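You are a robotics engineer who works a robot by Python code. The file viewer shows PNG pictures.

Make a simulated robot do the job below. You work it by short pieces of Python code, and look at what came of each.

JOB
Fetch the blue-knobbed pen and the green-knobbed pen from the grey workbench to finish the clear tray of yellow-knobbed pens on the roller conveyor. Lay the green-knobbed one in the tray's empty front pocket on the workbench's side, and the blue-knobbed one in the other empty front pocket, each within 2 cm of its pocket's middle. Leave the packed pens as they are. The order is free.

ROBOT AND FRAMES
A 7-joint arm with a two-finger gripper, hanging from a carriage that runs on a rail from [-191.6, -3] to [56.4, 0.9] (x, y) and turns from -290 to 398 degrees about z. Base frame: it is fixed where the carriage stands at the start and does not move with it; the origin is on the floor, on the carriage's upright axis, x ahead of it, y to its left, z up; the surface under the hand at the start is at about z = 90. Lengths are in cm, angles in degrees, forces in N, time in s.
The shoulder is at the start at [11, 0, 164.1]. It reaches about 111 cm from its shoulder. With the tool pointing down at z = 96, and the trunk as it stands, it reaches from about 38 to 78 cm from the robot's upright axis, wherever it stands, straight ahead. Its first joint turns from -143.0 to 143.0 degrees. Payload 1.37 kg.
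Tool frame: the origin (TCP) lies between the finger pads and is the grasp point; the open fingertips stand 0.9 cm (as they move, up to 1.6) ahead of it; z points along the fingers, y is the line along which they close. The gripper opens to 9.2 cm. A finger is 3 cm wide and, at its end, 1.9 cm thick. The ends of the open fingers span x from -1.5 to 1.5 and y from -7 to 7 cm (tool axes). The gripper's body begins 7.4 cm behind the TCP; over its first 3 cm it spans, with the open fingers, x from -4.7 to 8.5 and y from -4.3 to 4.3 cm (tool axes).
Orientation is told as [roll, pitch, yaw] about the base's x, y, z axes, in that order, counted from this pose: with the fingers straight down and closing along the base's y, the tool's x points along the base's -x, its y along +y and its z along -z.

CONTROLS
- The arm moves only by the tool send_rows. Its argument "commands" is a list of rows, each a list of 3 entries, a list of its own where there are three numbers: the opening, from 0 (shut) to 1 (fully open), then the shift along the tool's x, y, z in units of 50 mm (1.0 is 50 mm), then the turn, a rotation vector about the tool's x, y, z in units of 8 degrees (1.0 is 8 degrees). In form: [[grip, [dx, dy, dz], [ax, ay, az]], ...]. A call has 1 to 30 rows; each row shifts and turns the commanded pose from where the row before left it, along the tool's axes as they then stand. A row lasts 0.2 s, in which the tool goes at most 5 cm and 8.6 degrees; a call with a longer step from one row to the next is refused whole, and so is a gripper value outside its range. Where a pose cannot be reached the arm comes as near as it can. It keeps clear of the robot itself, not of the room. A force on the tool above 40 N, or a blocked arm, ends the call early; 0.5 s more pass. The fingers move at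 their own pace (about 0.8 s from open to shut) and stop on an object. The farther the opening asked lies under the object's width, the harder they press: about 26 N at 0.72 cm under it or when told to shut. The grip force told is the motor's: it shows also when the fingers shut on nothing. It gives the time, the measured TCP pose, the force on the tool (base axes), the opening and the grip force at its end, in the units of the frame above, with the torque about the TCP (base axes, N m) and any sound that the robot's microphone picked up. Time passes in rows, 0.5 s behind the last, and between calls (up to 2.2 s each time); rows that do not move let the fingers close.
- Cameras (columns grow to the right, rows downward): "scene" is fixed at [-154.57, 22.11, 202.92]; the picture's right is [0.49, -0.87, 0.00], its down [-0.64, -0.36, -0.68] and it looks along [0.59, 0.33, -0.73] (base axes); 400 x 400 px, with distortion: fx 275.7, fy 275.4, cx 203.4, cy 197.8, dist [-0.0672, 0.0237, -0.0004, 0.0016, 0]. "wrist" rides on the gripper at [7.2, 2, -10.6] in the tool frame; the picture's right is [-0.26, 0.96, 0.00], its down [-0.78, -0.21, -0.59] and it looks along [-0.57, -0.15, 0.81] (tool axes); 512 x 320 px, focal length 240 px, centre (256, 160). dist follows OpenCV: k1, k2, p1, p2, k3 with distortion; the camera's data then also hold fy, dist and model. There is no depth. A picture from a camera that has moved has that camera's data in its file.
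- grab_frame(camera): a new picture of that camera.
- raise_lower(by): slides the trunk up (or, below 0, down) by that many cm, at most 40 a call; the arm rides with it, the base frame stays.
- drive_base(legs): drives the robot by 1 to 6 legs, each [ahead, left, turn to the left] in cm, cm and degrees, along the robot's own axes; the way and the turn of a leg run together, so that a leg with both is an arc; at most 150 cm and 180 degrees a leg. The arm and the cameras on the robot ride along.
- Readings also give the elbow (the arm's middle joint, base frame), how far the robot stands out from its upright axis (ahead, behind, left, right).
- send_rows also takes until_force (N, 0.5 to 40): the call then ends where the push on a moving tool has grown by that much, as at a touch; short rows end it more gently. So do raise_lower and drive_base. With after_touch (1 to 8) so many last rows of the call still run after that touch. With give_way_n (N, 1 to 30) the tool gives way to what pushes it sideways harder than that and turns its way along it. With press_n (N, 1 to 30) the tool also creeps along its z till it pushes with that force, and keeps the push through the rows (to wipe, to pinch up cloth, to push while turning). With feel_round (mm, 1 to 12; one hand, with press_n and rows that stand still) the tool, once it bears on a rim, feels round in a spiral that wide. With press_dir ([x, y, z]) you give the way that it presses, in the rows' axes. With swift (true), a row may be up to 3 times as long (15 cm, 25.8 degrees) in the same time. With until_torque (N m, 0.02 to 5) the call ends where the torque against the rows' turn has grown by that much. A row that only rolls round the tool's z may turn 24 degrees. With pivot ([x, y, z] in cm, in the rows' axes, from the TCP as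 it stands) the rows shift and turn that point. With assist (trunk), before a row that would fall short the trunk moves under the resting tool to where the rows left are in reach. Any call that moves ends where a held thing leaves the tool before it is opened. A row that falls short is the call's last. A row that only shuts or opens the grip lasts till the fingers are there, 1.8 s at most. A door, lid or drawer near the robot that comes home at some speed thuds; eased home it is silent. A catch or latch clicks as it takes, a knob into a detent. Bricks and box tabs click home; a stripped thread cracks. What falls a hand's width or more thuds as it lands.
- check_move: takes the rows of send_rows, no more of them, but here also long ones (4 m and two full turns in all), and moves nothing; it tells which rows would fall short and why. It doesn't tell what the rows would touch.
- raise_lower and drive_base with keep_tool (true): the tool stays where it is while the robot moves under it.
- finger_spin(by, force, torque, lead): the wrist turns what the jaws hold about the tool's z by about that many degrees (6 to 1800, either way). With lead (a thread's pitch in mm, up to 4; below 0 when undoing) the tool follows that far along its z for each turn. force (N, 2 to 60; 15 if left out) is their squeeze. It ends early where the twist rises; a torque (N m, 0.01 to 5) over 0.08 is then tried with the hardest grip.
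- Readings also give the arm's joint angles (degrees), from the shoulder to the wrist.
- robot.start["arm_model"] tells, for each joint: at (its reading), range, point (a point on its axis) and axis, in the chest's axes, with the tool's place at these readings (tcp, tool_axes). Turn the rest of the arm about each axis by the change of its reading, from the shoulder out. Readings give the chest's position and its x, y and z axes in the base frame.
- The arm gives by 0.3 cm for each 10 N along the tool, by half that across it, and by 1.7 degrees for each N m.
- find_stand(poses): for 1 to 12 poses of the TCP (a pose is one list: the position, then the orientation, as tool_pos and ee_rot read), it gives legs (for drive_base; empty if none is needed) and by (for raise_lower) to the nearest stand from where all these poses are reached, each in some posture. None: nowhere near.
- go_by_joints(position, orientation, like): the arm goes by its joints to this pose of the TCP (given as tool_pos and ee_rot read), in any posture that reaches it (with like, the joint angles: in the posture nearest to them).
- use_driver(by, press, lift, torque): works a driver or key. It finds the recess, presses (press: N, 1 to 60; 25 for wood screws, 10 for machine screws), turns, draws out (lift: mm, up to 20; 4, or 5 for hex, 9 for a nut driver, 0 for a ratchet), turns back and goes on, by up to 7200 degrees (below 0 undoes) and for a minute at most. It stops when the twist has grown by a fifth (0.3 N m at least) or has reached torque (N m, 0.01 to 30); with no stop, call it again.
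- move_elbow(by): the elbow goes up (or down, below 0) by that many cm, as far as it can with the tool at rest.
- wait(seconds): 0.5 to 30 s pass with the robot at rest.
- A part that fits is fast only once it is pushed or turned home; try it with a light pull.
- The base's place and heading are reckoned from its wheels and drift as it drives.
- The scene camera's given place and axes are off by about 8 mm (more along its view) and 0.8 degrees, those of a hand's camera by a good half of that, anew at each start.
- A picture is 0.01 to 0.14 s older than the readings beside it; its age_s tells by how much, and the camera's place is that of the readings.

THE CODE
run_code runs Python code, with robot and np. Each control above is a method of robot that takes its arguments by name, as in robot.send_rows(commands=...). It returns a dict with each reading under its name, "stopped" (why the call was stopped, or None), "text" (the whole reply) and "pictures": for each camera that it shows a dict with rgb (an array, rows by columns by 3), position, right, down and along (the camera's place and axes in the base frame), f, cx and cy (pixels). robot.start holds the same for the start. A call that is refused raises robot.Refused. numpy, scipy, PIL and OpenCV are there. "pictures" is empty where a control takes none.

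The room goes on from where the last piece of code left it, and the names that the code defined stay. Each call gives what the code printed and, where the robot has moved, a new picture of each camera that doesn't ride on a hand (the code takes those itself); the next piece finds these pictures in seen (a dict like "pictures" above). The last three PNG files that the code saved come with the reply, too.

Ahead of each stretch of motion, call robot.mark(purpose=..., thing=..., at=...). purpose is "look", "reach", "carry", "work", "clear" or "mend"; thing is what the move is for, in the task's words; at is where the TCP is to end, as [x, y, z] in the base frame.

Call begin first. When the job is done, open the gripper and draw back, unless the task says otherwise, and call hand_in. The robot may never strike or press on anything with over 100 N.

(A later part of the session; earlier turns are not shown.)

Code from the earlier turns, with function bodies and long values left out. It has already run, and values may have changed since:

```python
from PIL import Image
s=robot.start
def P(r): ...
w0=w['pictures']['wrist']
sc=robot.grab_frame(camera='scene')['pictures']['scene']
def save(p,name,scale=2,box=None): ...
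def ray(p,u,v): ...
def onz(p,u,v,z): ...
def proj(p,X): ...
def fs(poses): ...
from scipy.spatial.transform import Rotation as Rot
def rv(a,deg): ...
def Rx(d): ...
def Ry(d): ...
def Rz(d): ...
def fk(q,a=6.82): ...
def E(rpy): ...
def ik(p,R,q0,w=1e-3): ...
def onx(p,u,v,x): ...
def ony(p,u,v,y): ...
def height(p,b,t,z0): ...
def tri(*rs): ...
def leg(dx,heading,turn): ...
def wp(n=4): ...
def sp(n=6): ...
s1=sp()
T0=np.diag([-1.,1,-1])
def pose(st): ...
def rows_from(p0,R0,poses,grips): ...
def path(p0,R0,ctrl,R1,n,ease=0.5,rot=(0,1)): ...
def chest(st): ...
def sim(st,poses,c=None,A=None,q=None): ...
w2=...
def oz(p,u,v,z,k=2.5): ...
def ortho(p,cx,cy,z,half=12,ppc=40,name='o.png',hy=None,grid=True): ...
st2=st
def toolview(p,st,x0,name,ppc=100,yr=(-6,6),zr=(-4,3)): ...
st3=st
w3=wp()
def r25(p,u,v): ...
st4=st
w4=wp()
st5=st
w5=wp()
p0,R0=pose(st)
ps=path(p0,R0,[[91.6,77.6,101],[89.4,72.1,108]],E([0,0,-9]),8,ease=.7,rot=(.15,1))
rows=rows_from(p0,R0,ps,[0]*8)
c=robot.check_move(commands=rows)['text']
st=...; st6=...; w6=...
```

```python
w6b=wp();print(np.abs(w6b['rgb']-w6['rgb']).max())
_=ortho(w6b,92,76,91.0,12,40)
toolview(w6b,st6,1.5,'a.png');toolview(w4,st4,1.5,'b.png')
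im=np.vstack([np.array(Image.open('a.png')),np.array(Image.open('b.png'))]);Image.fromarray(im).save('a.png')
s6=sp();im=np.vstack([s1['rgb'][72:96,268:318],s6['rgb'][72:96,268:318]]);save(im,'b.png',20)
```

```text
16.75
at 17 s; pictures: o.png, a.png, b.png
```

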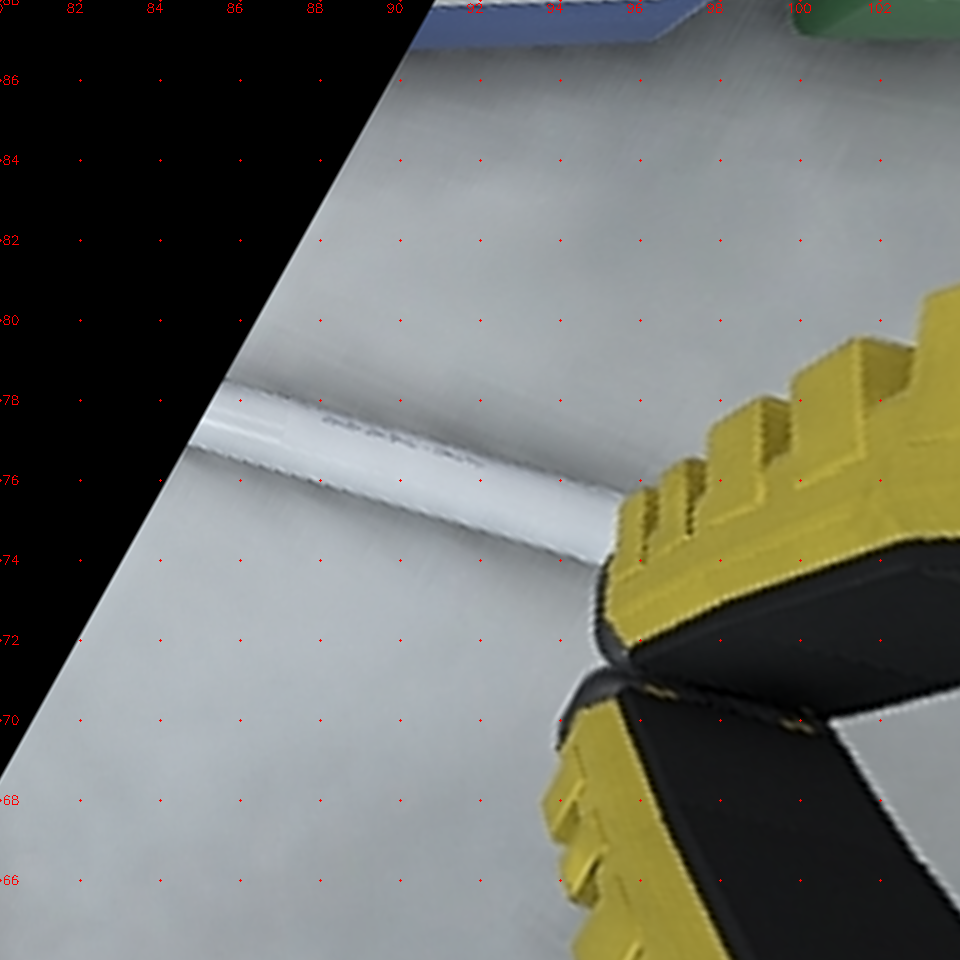

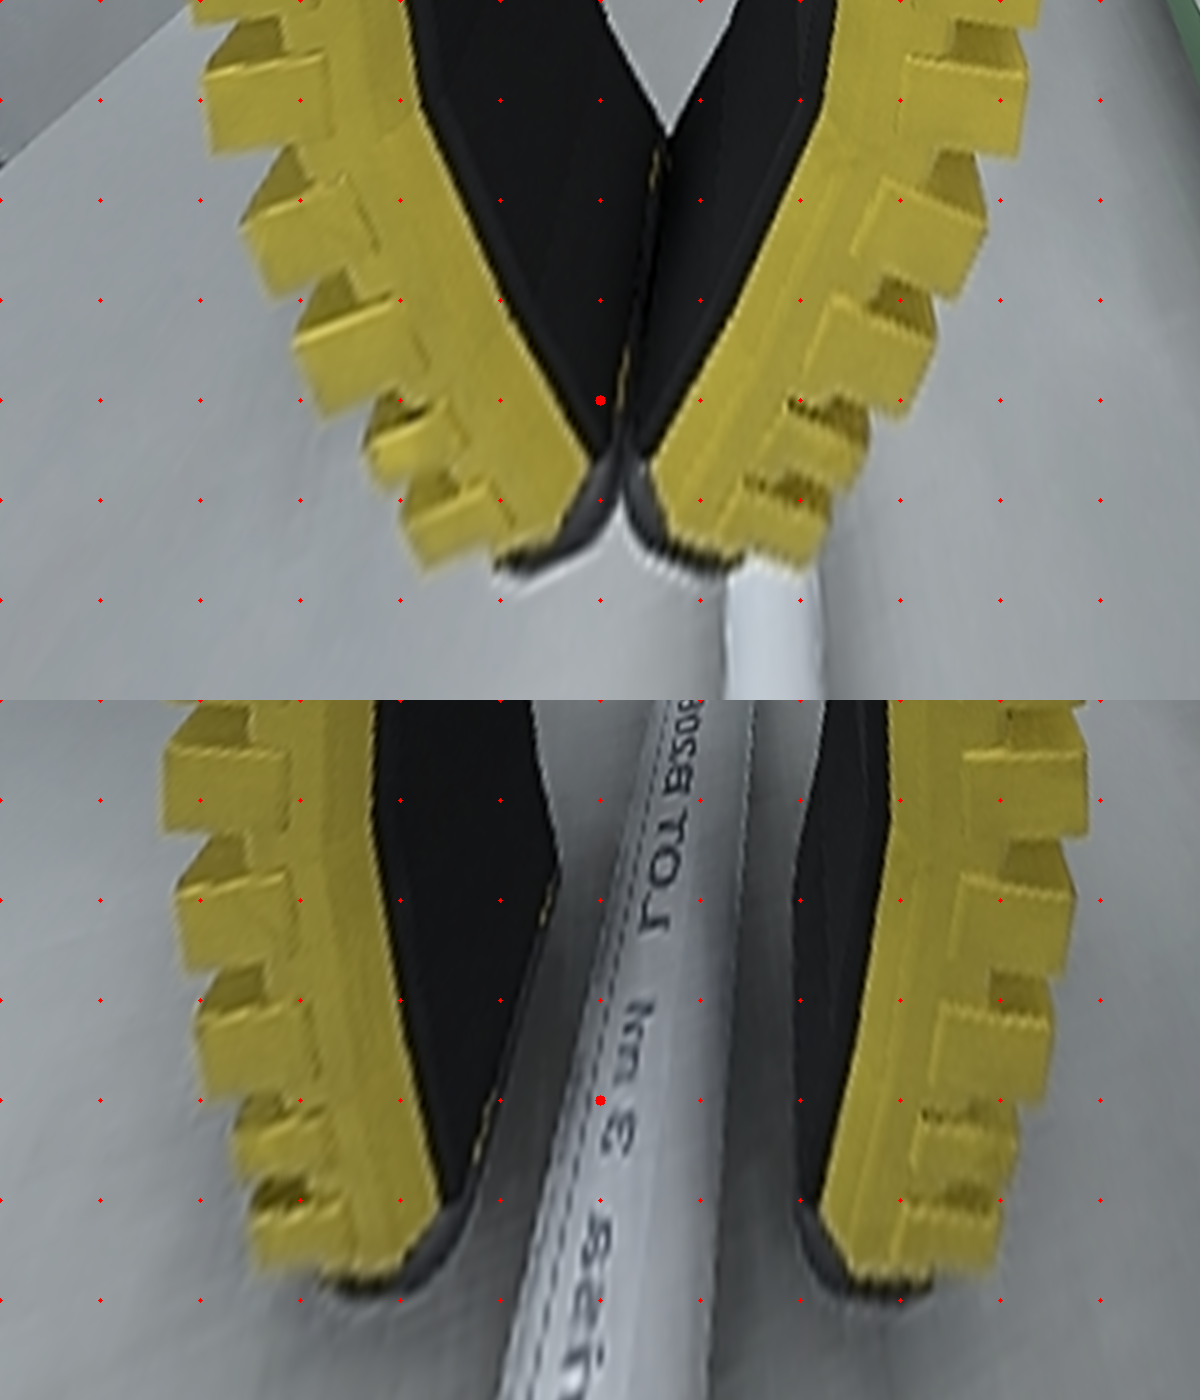

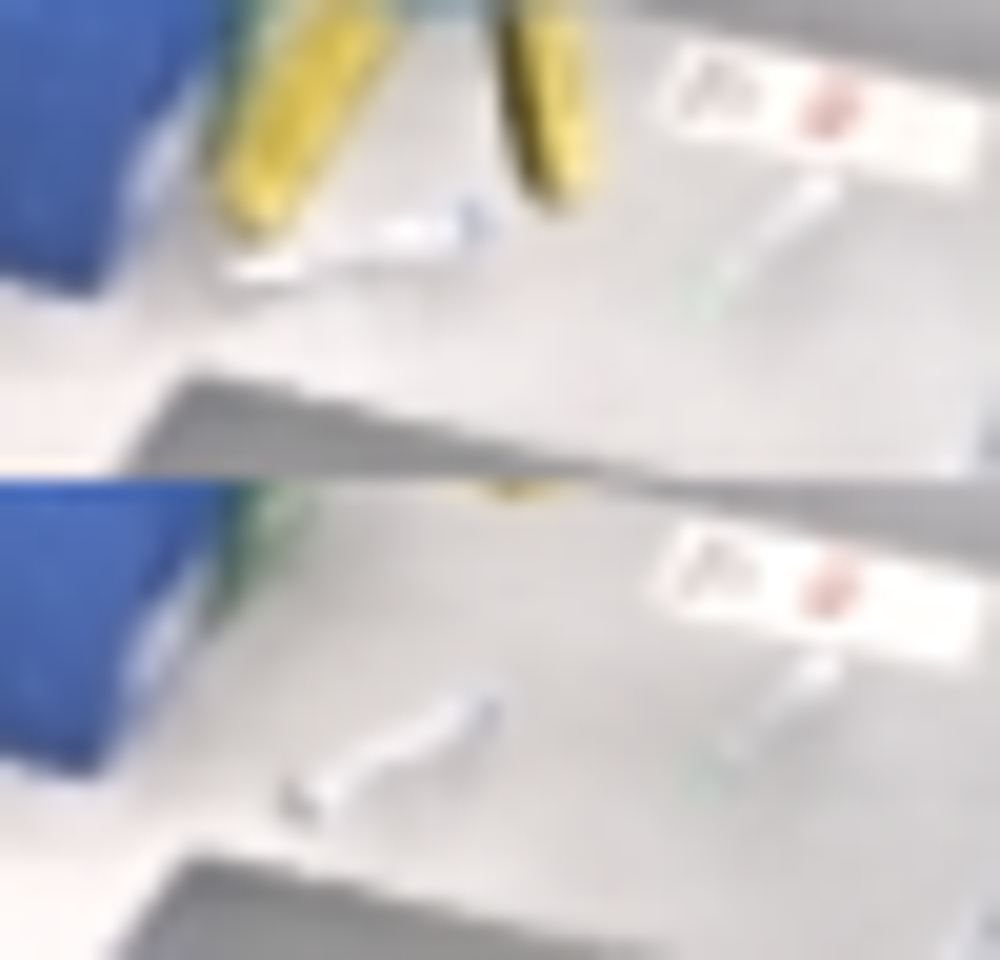

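```python
robot.mark(purpose='mend',thing='blue-knobbed pen',at=[90.4,75.9,94.3])
st=robot.raise_lower(by=-10)
p0,R0=pose(st)
ps=path(p0,R0,[[90.4,75.7,95.3],[90.4,75.9,94.3]],E([0,0,-16]),5)
rows=rows_from(p0,R0,ps,[.15,.3,.36,.36,.36]);c=robot.check_move(commands=rows)['text'];print(c)
if 'every row' in c:
    st=robot.send_rows(commands=rows);print(st['text']);st7=st
    w7=wp();save(w7,'w.png',2.5);_=ortho(w7,91,76,90.95,10,50)
```

```text
every row is in reach
clock: 19.8
tool_pos: [90.4, 75.94, 94.03]
ee_rot: [0.0, 0.0, -16.0]
contact_force: [0.4, -0.4, 0.3]
torque: [0.0, 0.01, -0.01]
finger_gap: 3.43
finger_force: 2.5
joint angles: [-11.8, 31.1, -8.3, 0.5, 0.8, -31.7, 88.9]
elbow: [83.46, 54.37, 123.28]
joints allow a turn about the tool's z of: [90.0, -260.0]
trunk travel left (down, up): [-20.7, 37.4]
robot x, y, heading: [56.03, 0.51, 44.5]
stands out: [84.0, 14.0, 38.8, 10.0]
chest position: [56.16, 0.81, 129.58]
chest axes: [[0.7121, 0.7021, 0.0001], [-0.7021, 0.7121, -0.0001], [-0.0001, 0.0, 1.0]]
at 20 s; pictures: scene, w.png, o.png
```

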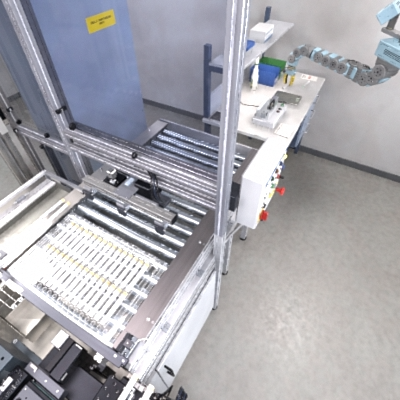

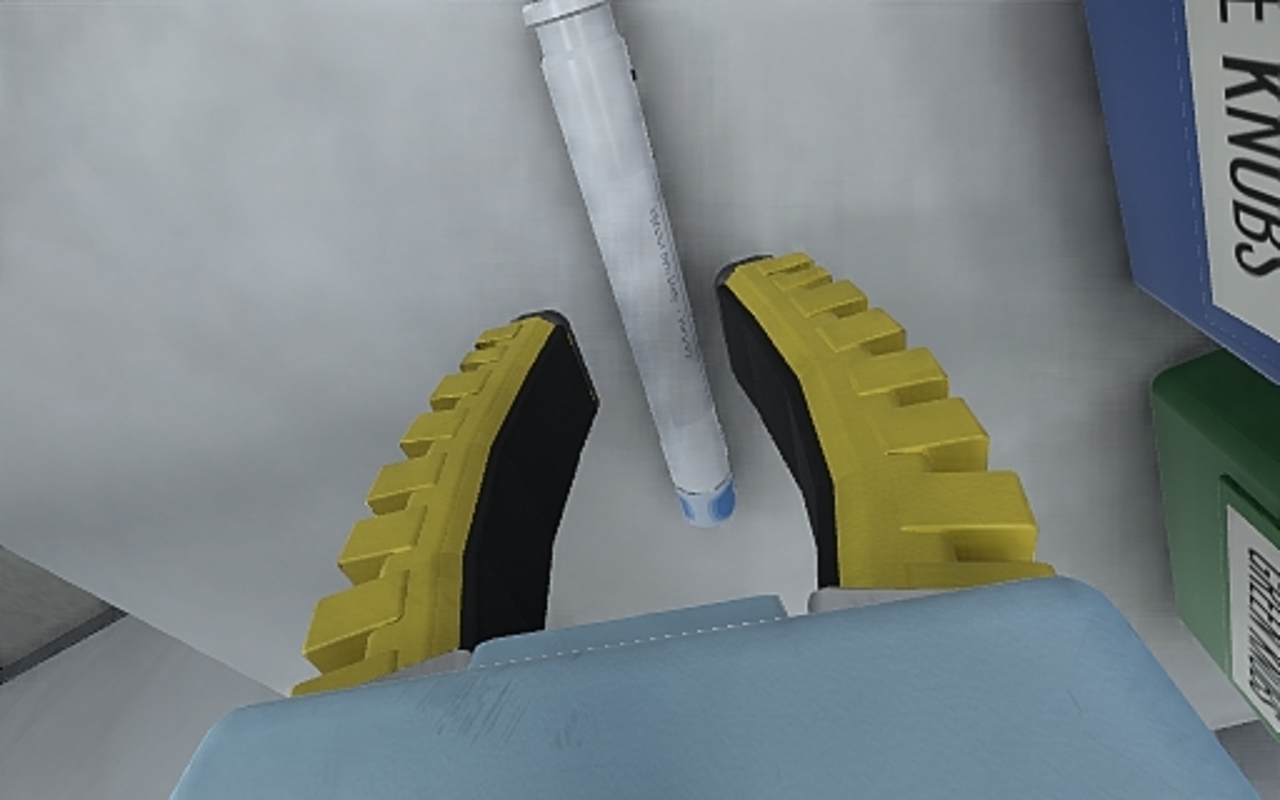

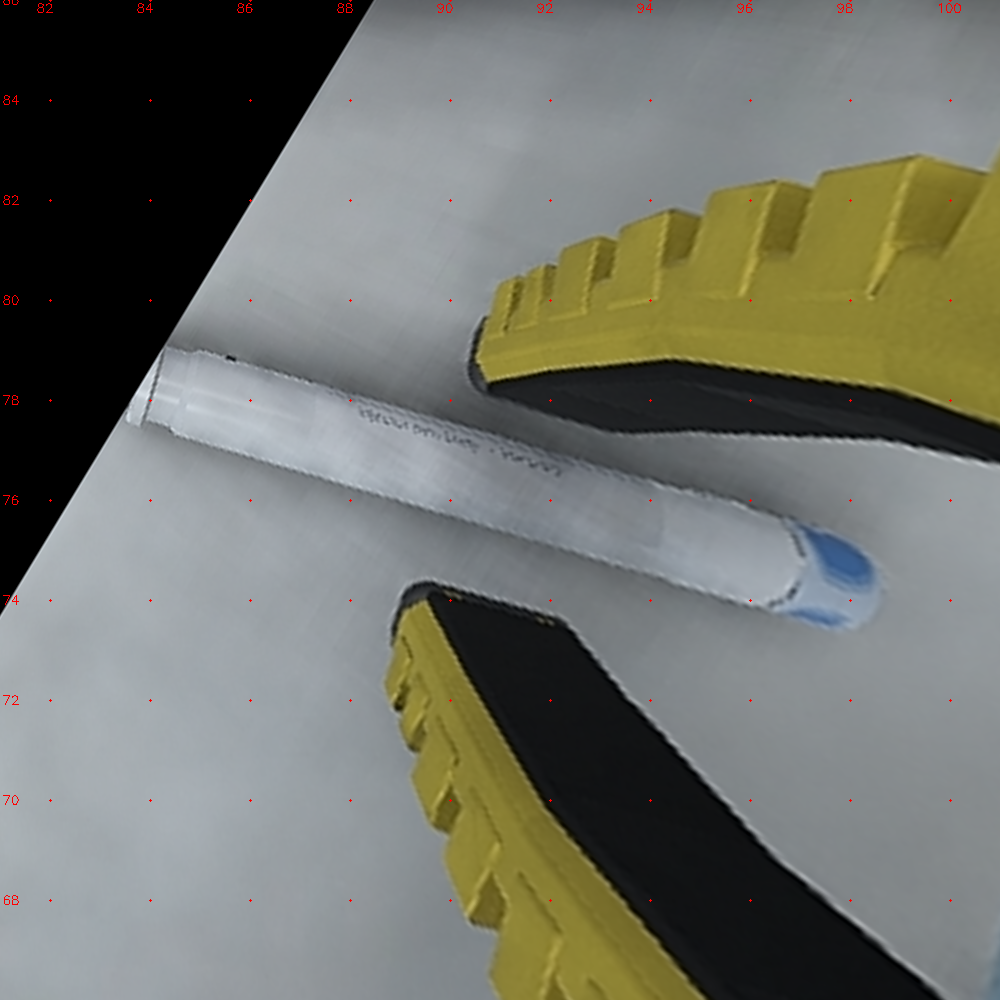

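```python
p0,R0=pose(st)
ps=[(np.array([90.45,76.08,z]),E([0,0,-16])) for z in (93.4,92.8,92.3,91.95,91.75,91.6,91.45,91.3,91.15)]
robot.mark(purpose='mend',thing='blue-knobbed pen',at=[90.45,76.08,91.5])
st=robot.send_rows(commands=rows_from(p0,R0,ps,[.36,.33,.3]+[.28]*6),until_force=4);print(st['text']);st8=st
w8=wp();save(w8,'w.png',2.5);toolview(w8,st8,1.5,'a.png')
```

```text
clock: 22.4
tool_pos: [90.66, 76.17, 91.58]
ee_rot: [0.0, 0.0, -15.9]
contact_force: [0.5, 0.6, 0.6]
torque: [0.01, -0.01, 0.0]
finger_gap: 2.66
finger_force: 3.3
joint angles: [-19.9, 30.8, -2.7, -0.4, 0.1, -30.3, 85.8]
elbow: [83.0, 54.95, 121.81]
joints allow a turn about the tool's z of: [90.0, -260.0]
trunk travel left (down, up): [-21.1, 37.0]
robot x, y, heading: [56.02, 0.51, 44.5]
stands out: [84.1, 14.0, 38.9, 10.0]
chest position: [56.14, 0.91, 129.37]
chest axes: [[0.7119, 0.7022, 0.0], [-0.7022, 0.7119, 0.0], [0.0, 0.0, 1.0]]
stopped in row 9: the force on the tool changed by as much as was asked; the commanded pose now lies on the row's line, as far along as the tool got
at 22 s; pictures: scene, w.png, a.png
```

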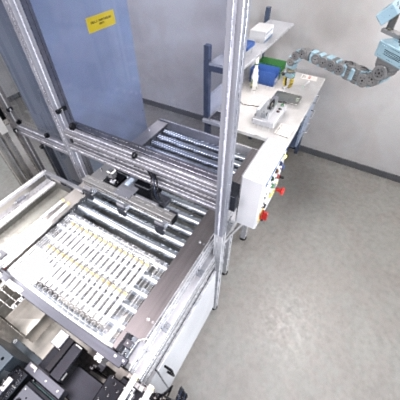

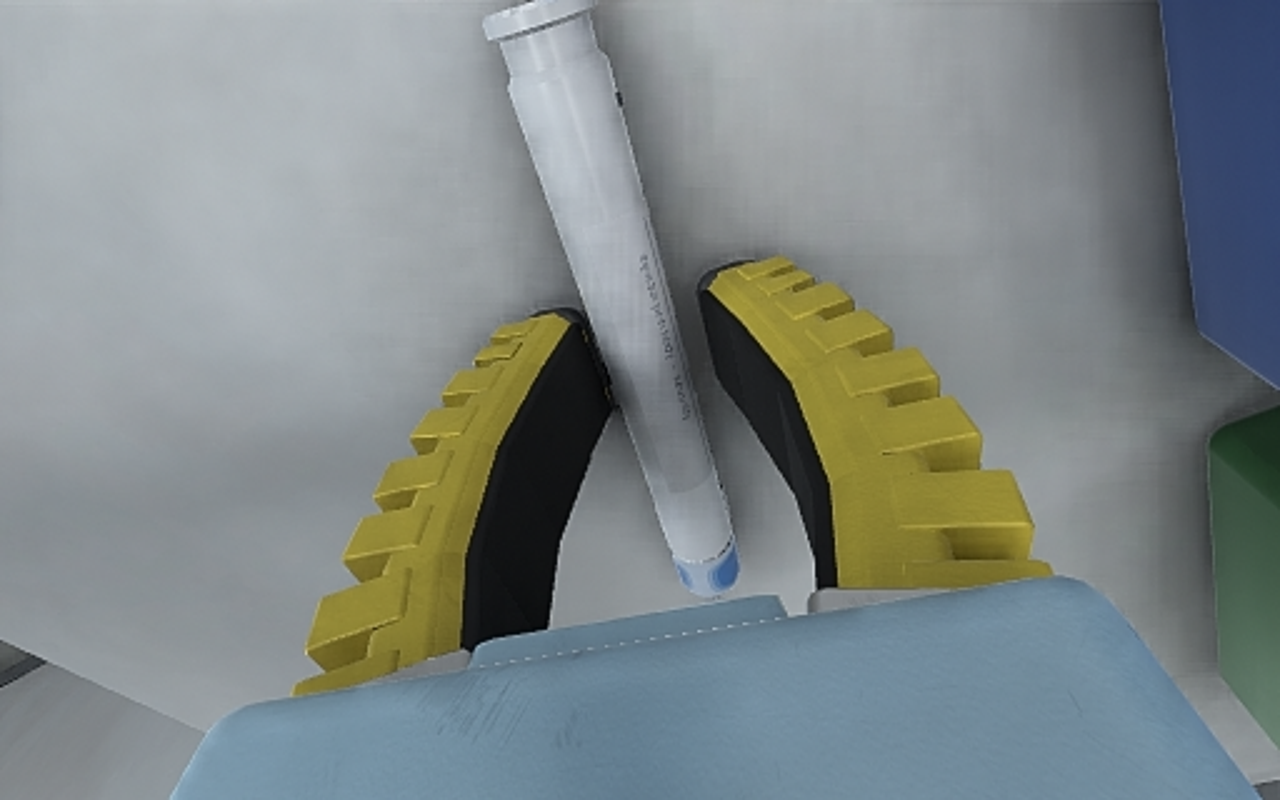

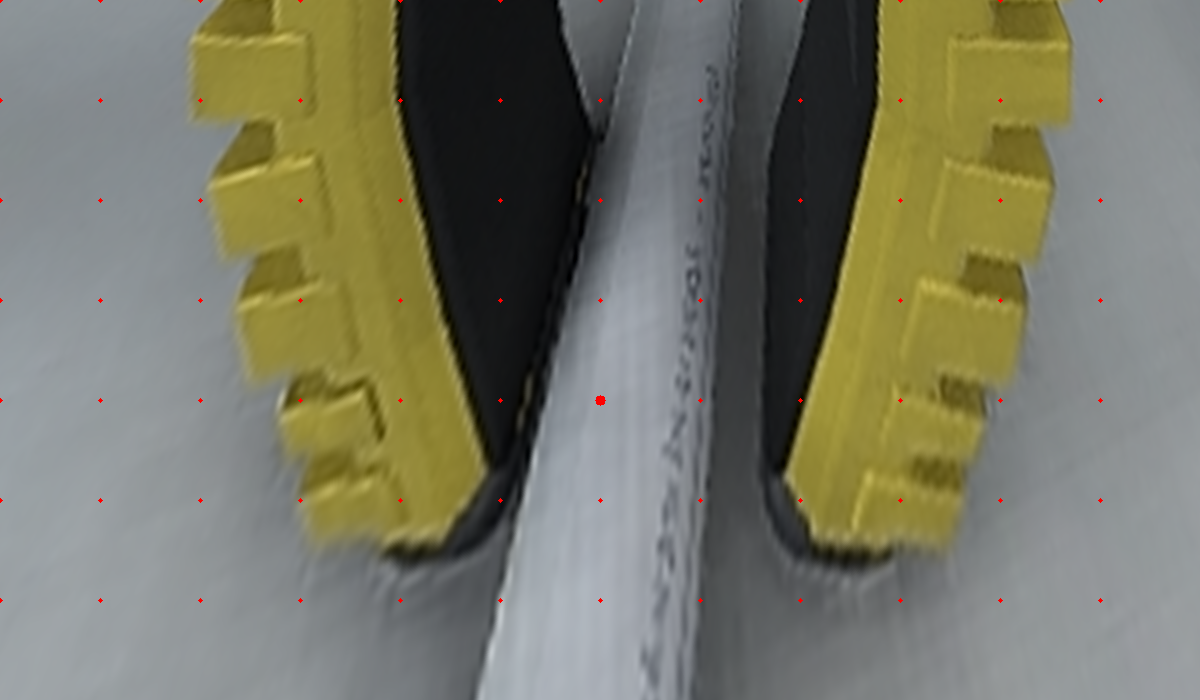

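```python
prs=[(w2,st2),(w3,st3),(w4,st4),(w5,st5),(w6,st6),(w7,st7),(w8,st8),(w0,s)]
cp=[];cR=[]
for w_,s_ in prs:
    P0,R=pose(s_);R=R@T0;cp.append(R.T@(w_['position']-P0));cR.append(R.T@np.array([w_['right'],w_['down'],w_['along']]).T)
print(np.array(cp));cp=np.mean(cp,0);cR=Rot.from_matrix(np.array(cR)).mean().as_matrix();print(cp,cR)
def intool(w_):
    d=dict(w_);d['position']=T0@cp;M=T0@cR;d['right'],d['down'],d['along']=M[:,0],M[:,1],M[:,2];return d
S0={'tool_pos':[0,0,0],'ee_rot':[0,0,0]}
def tv(ws,name='a.png'):
    ims=[]
    for w_ in ws:
        toolview(intool(w_),S0,1.5,name,yr=(-4,4),zr=(-2,3));ims.append(np.array(Image.open(name)))
    Image.fromarray(np.vstack(ims)).save(name)
p0,R0=pose(st)
ps=[(p0+[0,0,dz],R0) for dz in (0,-.03,-.08,-.14,-.18,-.18,-.18)]
robot.mark(purpose='mend',thing='blue-knobbed pen',at=[90.6,76.15,91.45])
st=robot.send_rows(commands=rows_from(p0,R0,ps,[.23,.19,.15,.11,.07,.07,.07]));print(st['text']);st9=st
w9=wp();save(w9,'w.png',2.5);tv([w5,w8,w9])
```

```text
[[  7.18   1.98 -10.61]
 [  7.11   2.01 -10.62]
 [  7.25   1.87 -10.54]
 [  7.1    1.93 -10.65]
 [  7.25   1.78 -10.6 ]
 [  7.18   2.08 -10.77]
 [  7.12   1.88 -10.51]
 [  7.05   1.79 -10.61]]
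[  7.16   1.92 -10.61] [[-0.26 -0.78 -0.57]
 [ 0.96 -0.21 -0.15]
 [-0.   -0.59  0.81]]
clock: 24.5
tool_pos: [90.49, 76.02, 91.63]
ee_rot: [0.3, -0.1, -15.9]
contact_force: [-0.1, 0.3, 3.9]
mean force: [0.53, 0.74, 5.23]
torque: [0.03, -0.01, 0.01]
finger_gap: 1.42
finger_force: 20.6
joint angles: [-18.8, 32.0, -3.5, -2.4, 0.7, -28.7, 86.3]
elbow: [82.94, 55.42, 123.35]
joints allow a turn about the tool's z of: [90.0, -260.0]
trunk travel left (down, up): [-21.1, 37.0]
robot x, y, heading: [56.02, 0.51, 44.5]
stands out: [83.9, 14.0, 38.9, 10.0]
chest position: [56.16, 0.95, 129.38]
chest axes: [[0.712, 0.7022, 0.0004], [-0.7022, 0.712, 0.0001], [-0.0002, -0.0004, 1.0]]
at 25 s; pictures: scene, w.png, a.png
```

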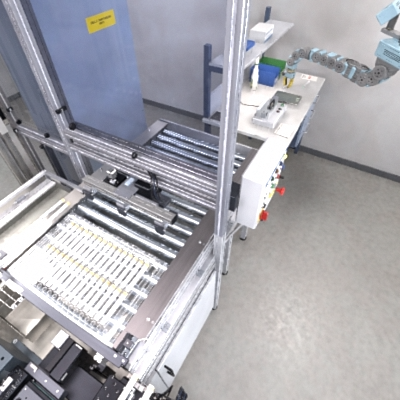

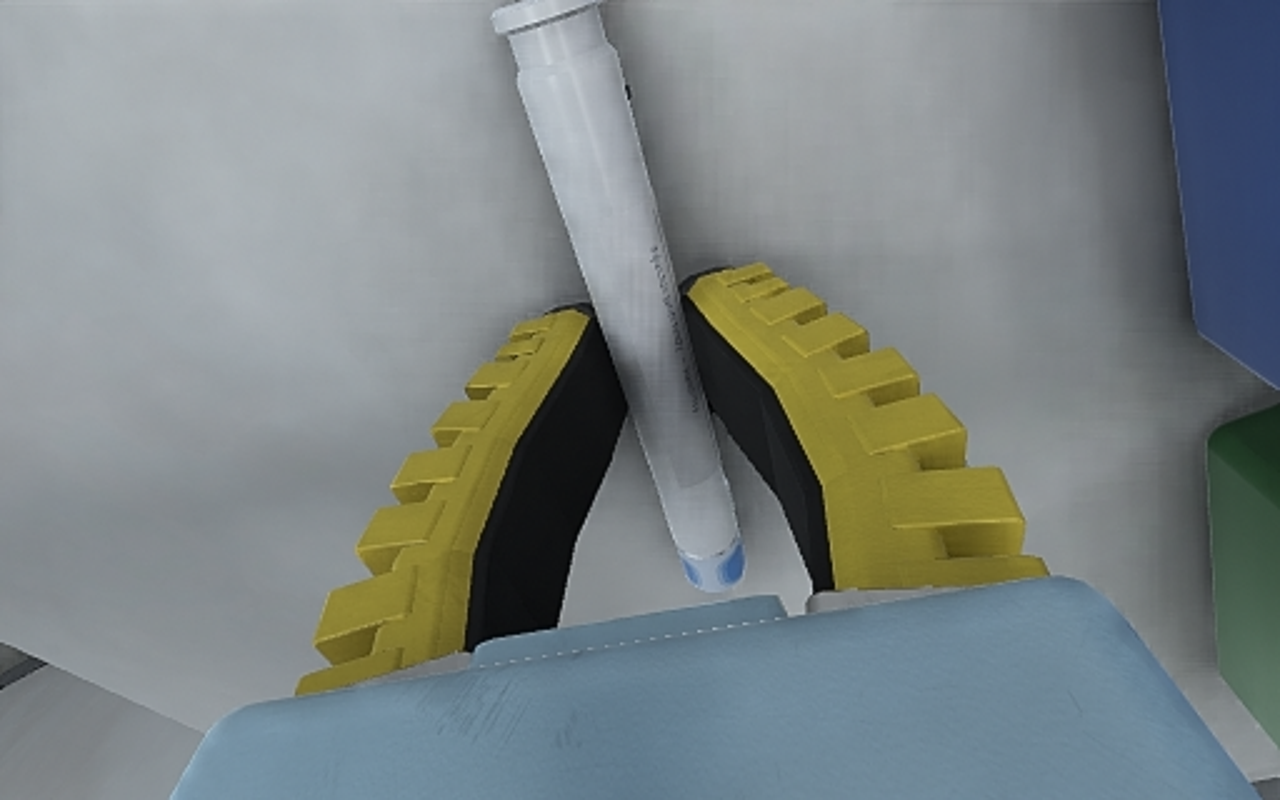

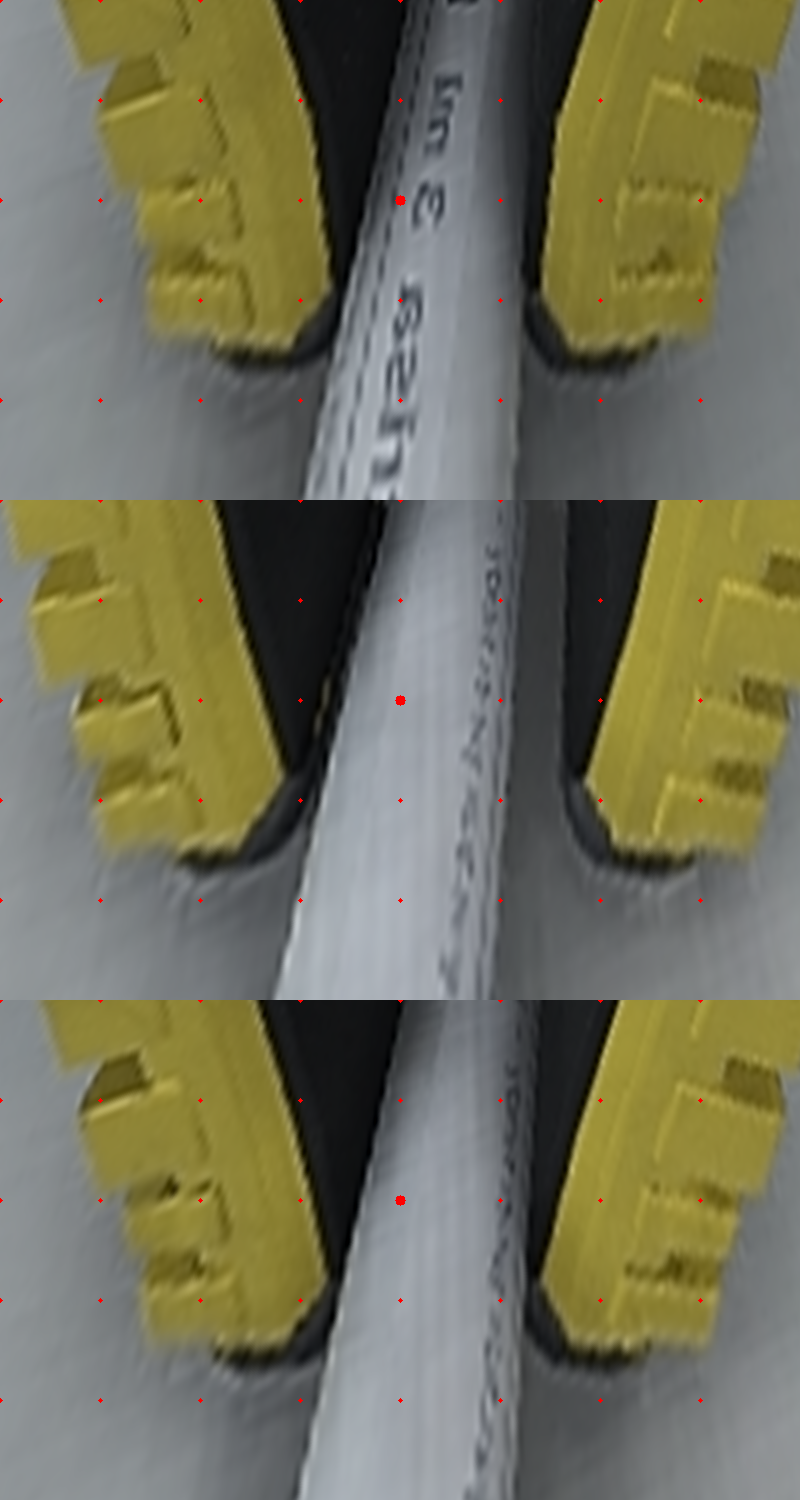

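```python
p0,R0=pose(st)
ps=[(p0+[0,0,dz],R0) for dz in (.3,.8,1.4,1.8)]
robot.mark(purpose='mend',thing='blue-knobbed pen',at=[90.5,76.1,93.2])
st=robot.send_rows(commands=rows_from(p0,R0,ps,[.07]*4));print(st['text'])
w10=wp()
st=robot.wait(seconds=1.5);print(st['finger_gap'],st['finger_force'],st['clock'])
w11=wp()
im=np.hstack([w['rgb'][0:250,180:330] for w in (w9,w10,w11)]);save(im,'a.png',3.2)
save(np.clip(128+3*(w11['rgb']-w10['rgb']),0,255),'b.png',2)
```

```text
clock: 26.3
tool_pos: [90.64, 75.97, 93.3]
ee_rot: [0.2, -0.1, -15.9]
contact_force: [0.1, -0.2, -0.3]
torque: [0.01, -0.01, -0.02]
finger_gap: 1.27
finger_force: 19.0
joint angles: [-18.7, 32.8, -3.6, -2.8, 1.0, -28.9, 86.2]
elbow: [83.3, 55.28, 124.92]
joints allow a turn about the tool's z of: [90.0, -260.0]
trunk travel left (down, up): [-21.1, 37.0]
robot x, y, heading: [56.02, 0.51, 44.5]
stands out: [84.0, 14.0, 38.8, 10.0]
chest position: [56.15, 0.91, 129.38]
chest axes: [[0.712, 0.7022, 0.0], [-0.7022, 0.712, 0.0], [0.0, 0.0, 1.0]]
1.27 19.0 27.8
at 28 s; pictures: scene, a.png, b.png
```

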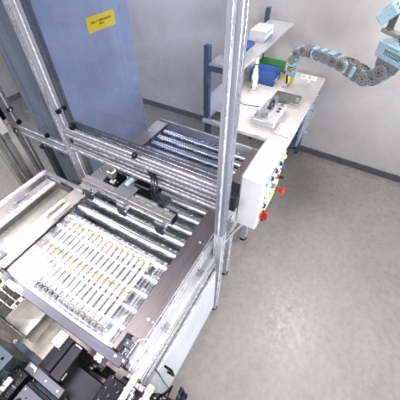

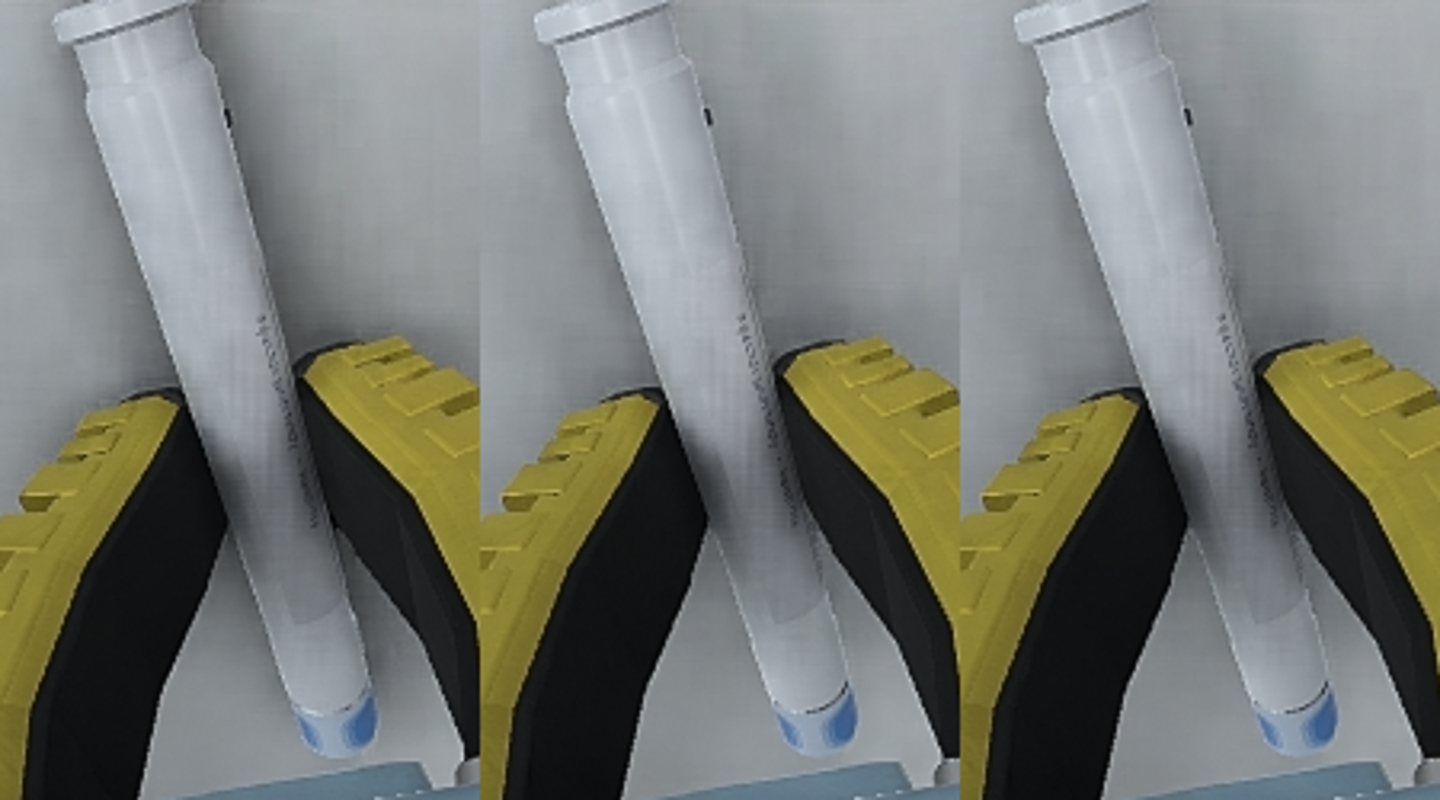

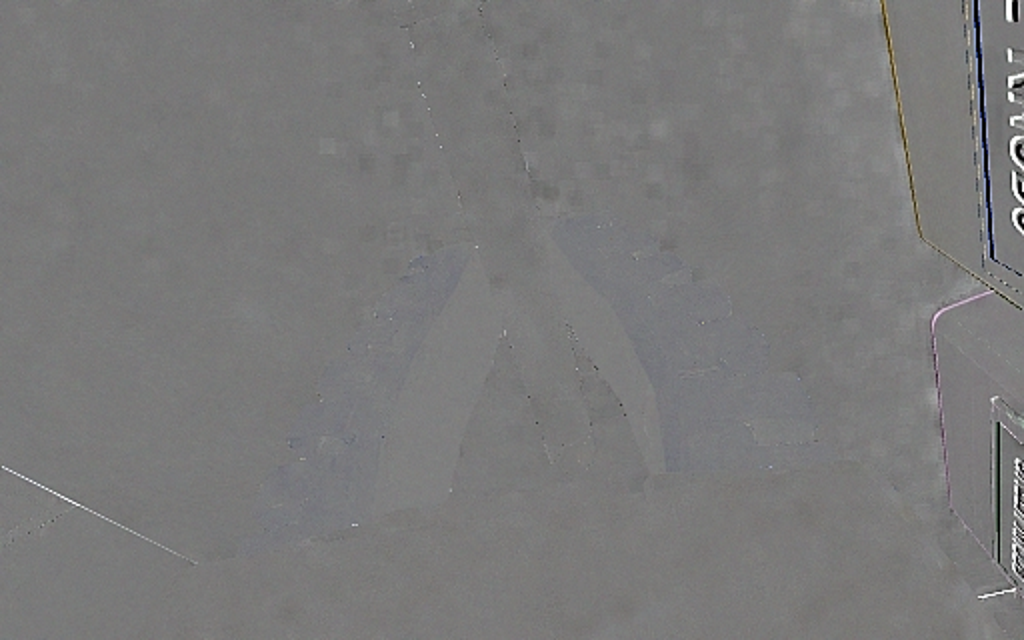

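```python
robot.mark(purpose='carry',thing='blue-knobbed pen',at=[-102,9,108.3])
st=robot.raise_lower(by=15);print(st['tool_pos'],st['finger_gap'],st['stopped'])
if st['stopped'] is None and st['finger_gap']>1.1:
    st=robot.drive_base(legs=[leg(-126,st['robot x, y, heading'][2],-57)]);print(st['text'])
    x,y,h=st['robot x, y, heading']
    if st['stopped'] is None and st['finger_gap']>1.1 and st['tool_pos'][1]<15:
        st=robot.drive_base(legs=[leg(-184-x,h,0)]);print(st['text'])
w12=wp();st12=st;save(w12,'w.png',2.5);s12=sp();save(s12,'a.png',3)
```

```text
[90.82, 76.04, 108.17] 1.27 None
clock: 36.7
tool_pos: [13.02, 10.5, 108.23]
ee_rot: [0.1, -0.2, -73.1]
contact_force: [1.1, -0.1, -0.2]
torque: [0.05, 0.03, -0.04]
finger_gap: 1.27
finger_force: 19.0
joint angles: [-20.2, 32.9, -2.5, -3.1, 0.7, -28.8, 85.6]
elbow: [-8.49, 5.95, 139.8]
trunk travel left (down, up): [-36.1, 22.0]
robot x, y, heading: [-69.16, -1.12, -12.6]
stands out: [84.0, 14.0, 38.8, 10.0]
chest position: [-68.78, -1.05, 144.32]
chest axes: [[0.9755, -0.2198, 0.0], [0.2198, 0.9755, 0.0], [0.0, 0.0, 1.0]]
cut short: leg 1
clock: 42.5
tool_pos: [-99.82, 7.68, 108.38]
ee_rot: [0.3, -0.1, -73.9]
contact_force: [-0.3, -0.6, 0.2]
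torque: [0.01, 0.0, -0.01]
finger_gap: 1.27
finger_force: 19.0
joint angles: [-20.2, 32.9, -2.5, -3.1, 0.7, -28.7, 85.6]
elbow: [-121.24, 3.3, 140.19]
trunk travel left (down, up): [-36.1, 22.0]
robot x, y, heading: [-182.1, -3.0, -13.3]
stands out: [84.0, 14.0, 38.8, 10.0]
chest position: [-181.73, -2.79, 144.44]
chest axes: [[0.9727, -0.232, 0.0], [0.232, 0.9727, 0.0], [0.0, 0.0001, 1.0]]
at 43 s; pictures: scene, w.png, a.png
```

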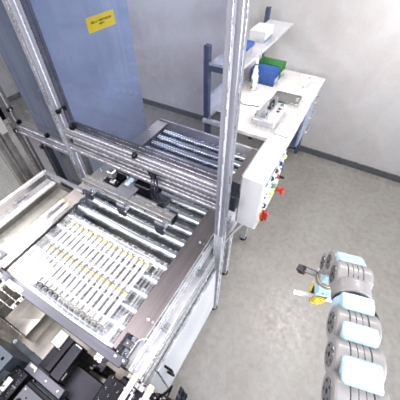

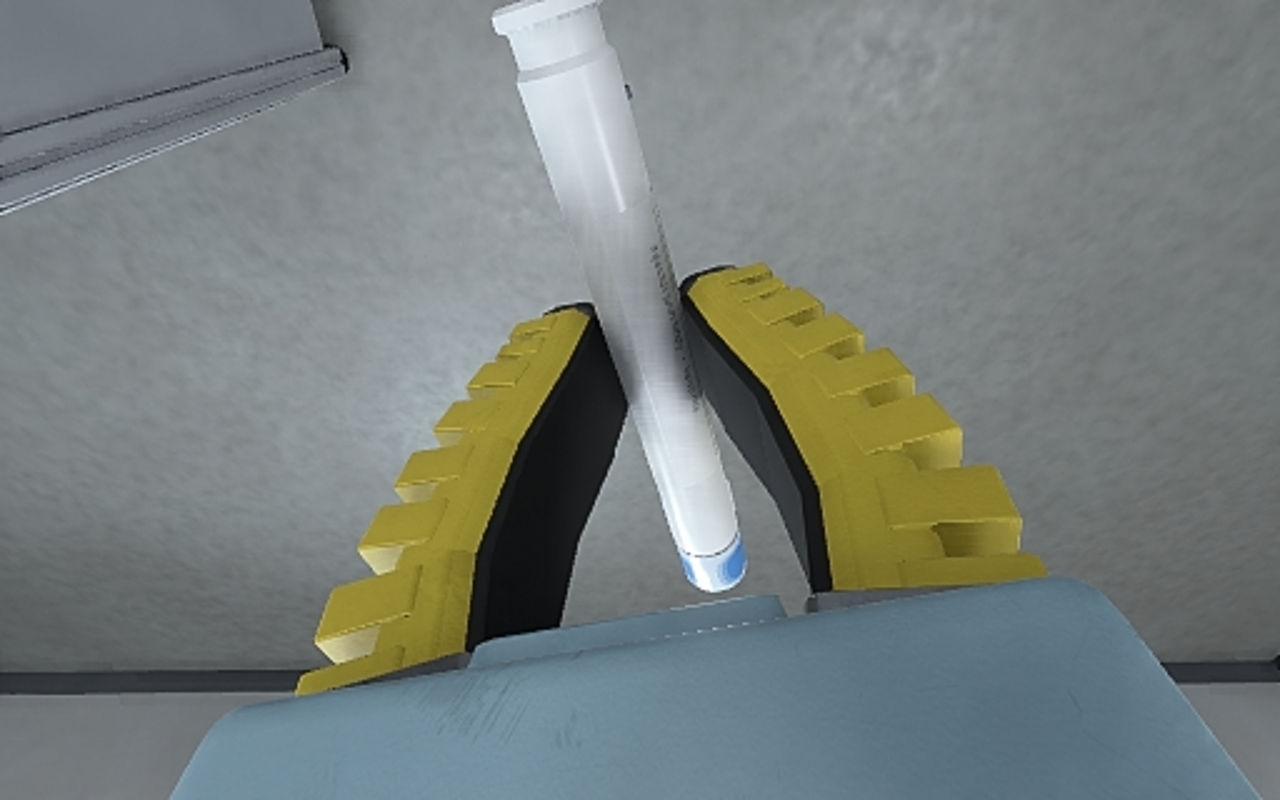

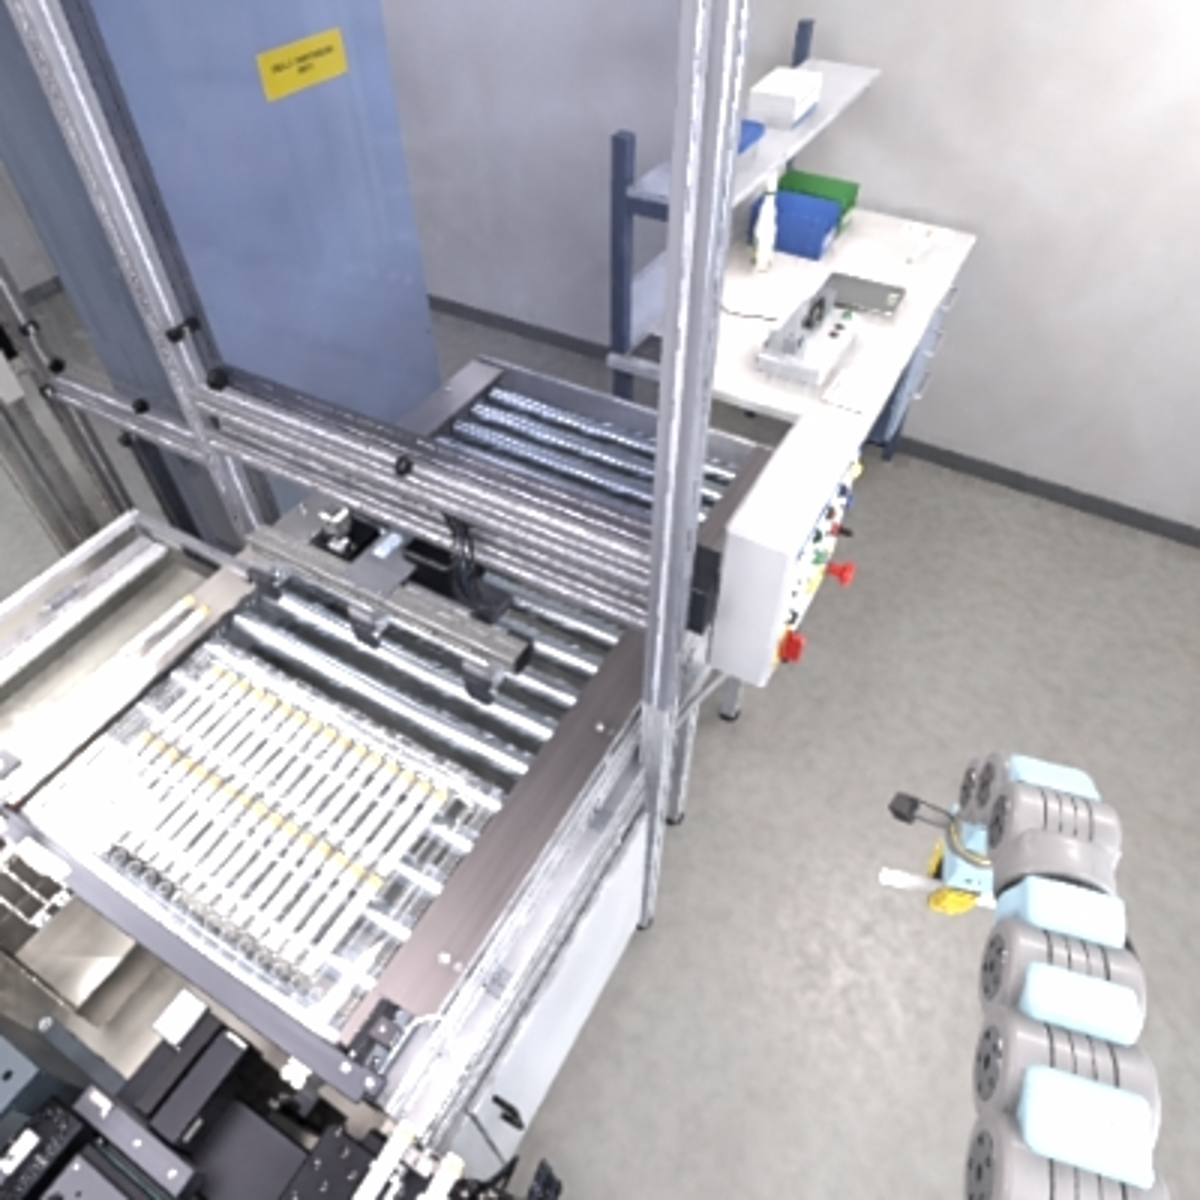

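```python
print(proj(sc,st['tool_pos'])*3,proj(sc,w12['position'])*3, oz(w12,345,60,0))
robot.mark(purpose='carry',thing='blue-knobbed pen',at=[-134,74,108.3])
st=robot.drive_base(legs=[leg(17,st['robot x, y, heading'][2],61)]);print(st['text'])
w13=wp();st13=st;save(w13,'w.png',2.5);s13=sp();save(s13,'a.png',5,(20,190,240,400))
```

```text
[941.97 884.83] [904.44 815.8 ] [-150.56    0.72    0.  ]
clock: 45.7
tool_pos: [-135.33, 74.51, 108.15]
ee_rot: [0.2, 0.0, -12.3]
contact_force: [0.2, -0.3, -0.8]
torque: [-0.03, 0.01, 0.03]
finger_gap: 1.27
finger_force: 19.7
joint angles: [-20.2, 32.9, -2.5, -3.1, 0.7, -28.7, 85.6]
elbow: [-141.81, 53.34, 140.2]
trunk travel left (down, up): [-36.1, 22.0]
robot x, y, heading: [-165.2, -2.69, 48.0]
stands out: [83.9, 14.0, 38.8, 10.0]
chest position: [-165.28, -2.58, 144.29]
chest axes: [[0.6676, 0.7445, 0.0], [-0.7445, 0.6676, 0.0], [0.0, 0.0, 1.0]]
at 46 s; pictures: scene, w.png, a.png
```

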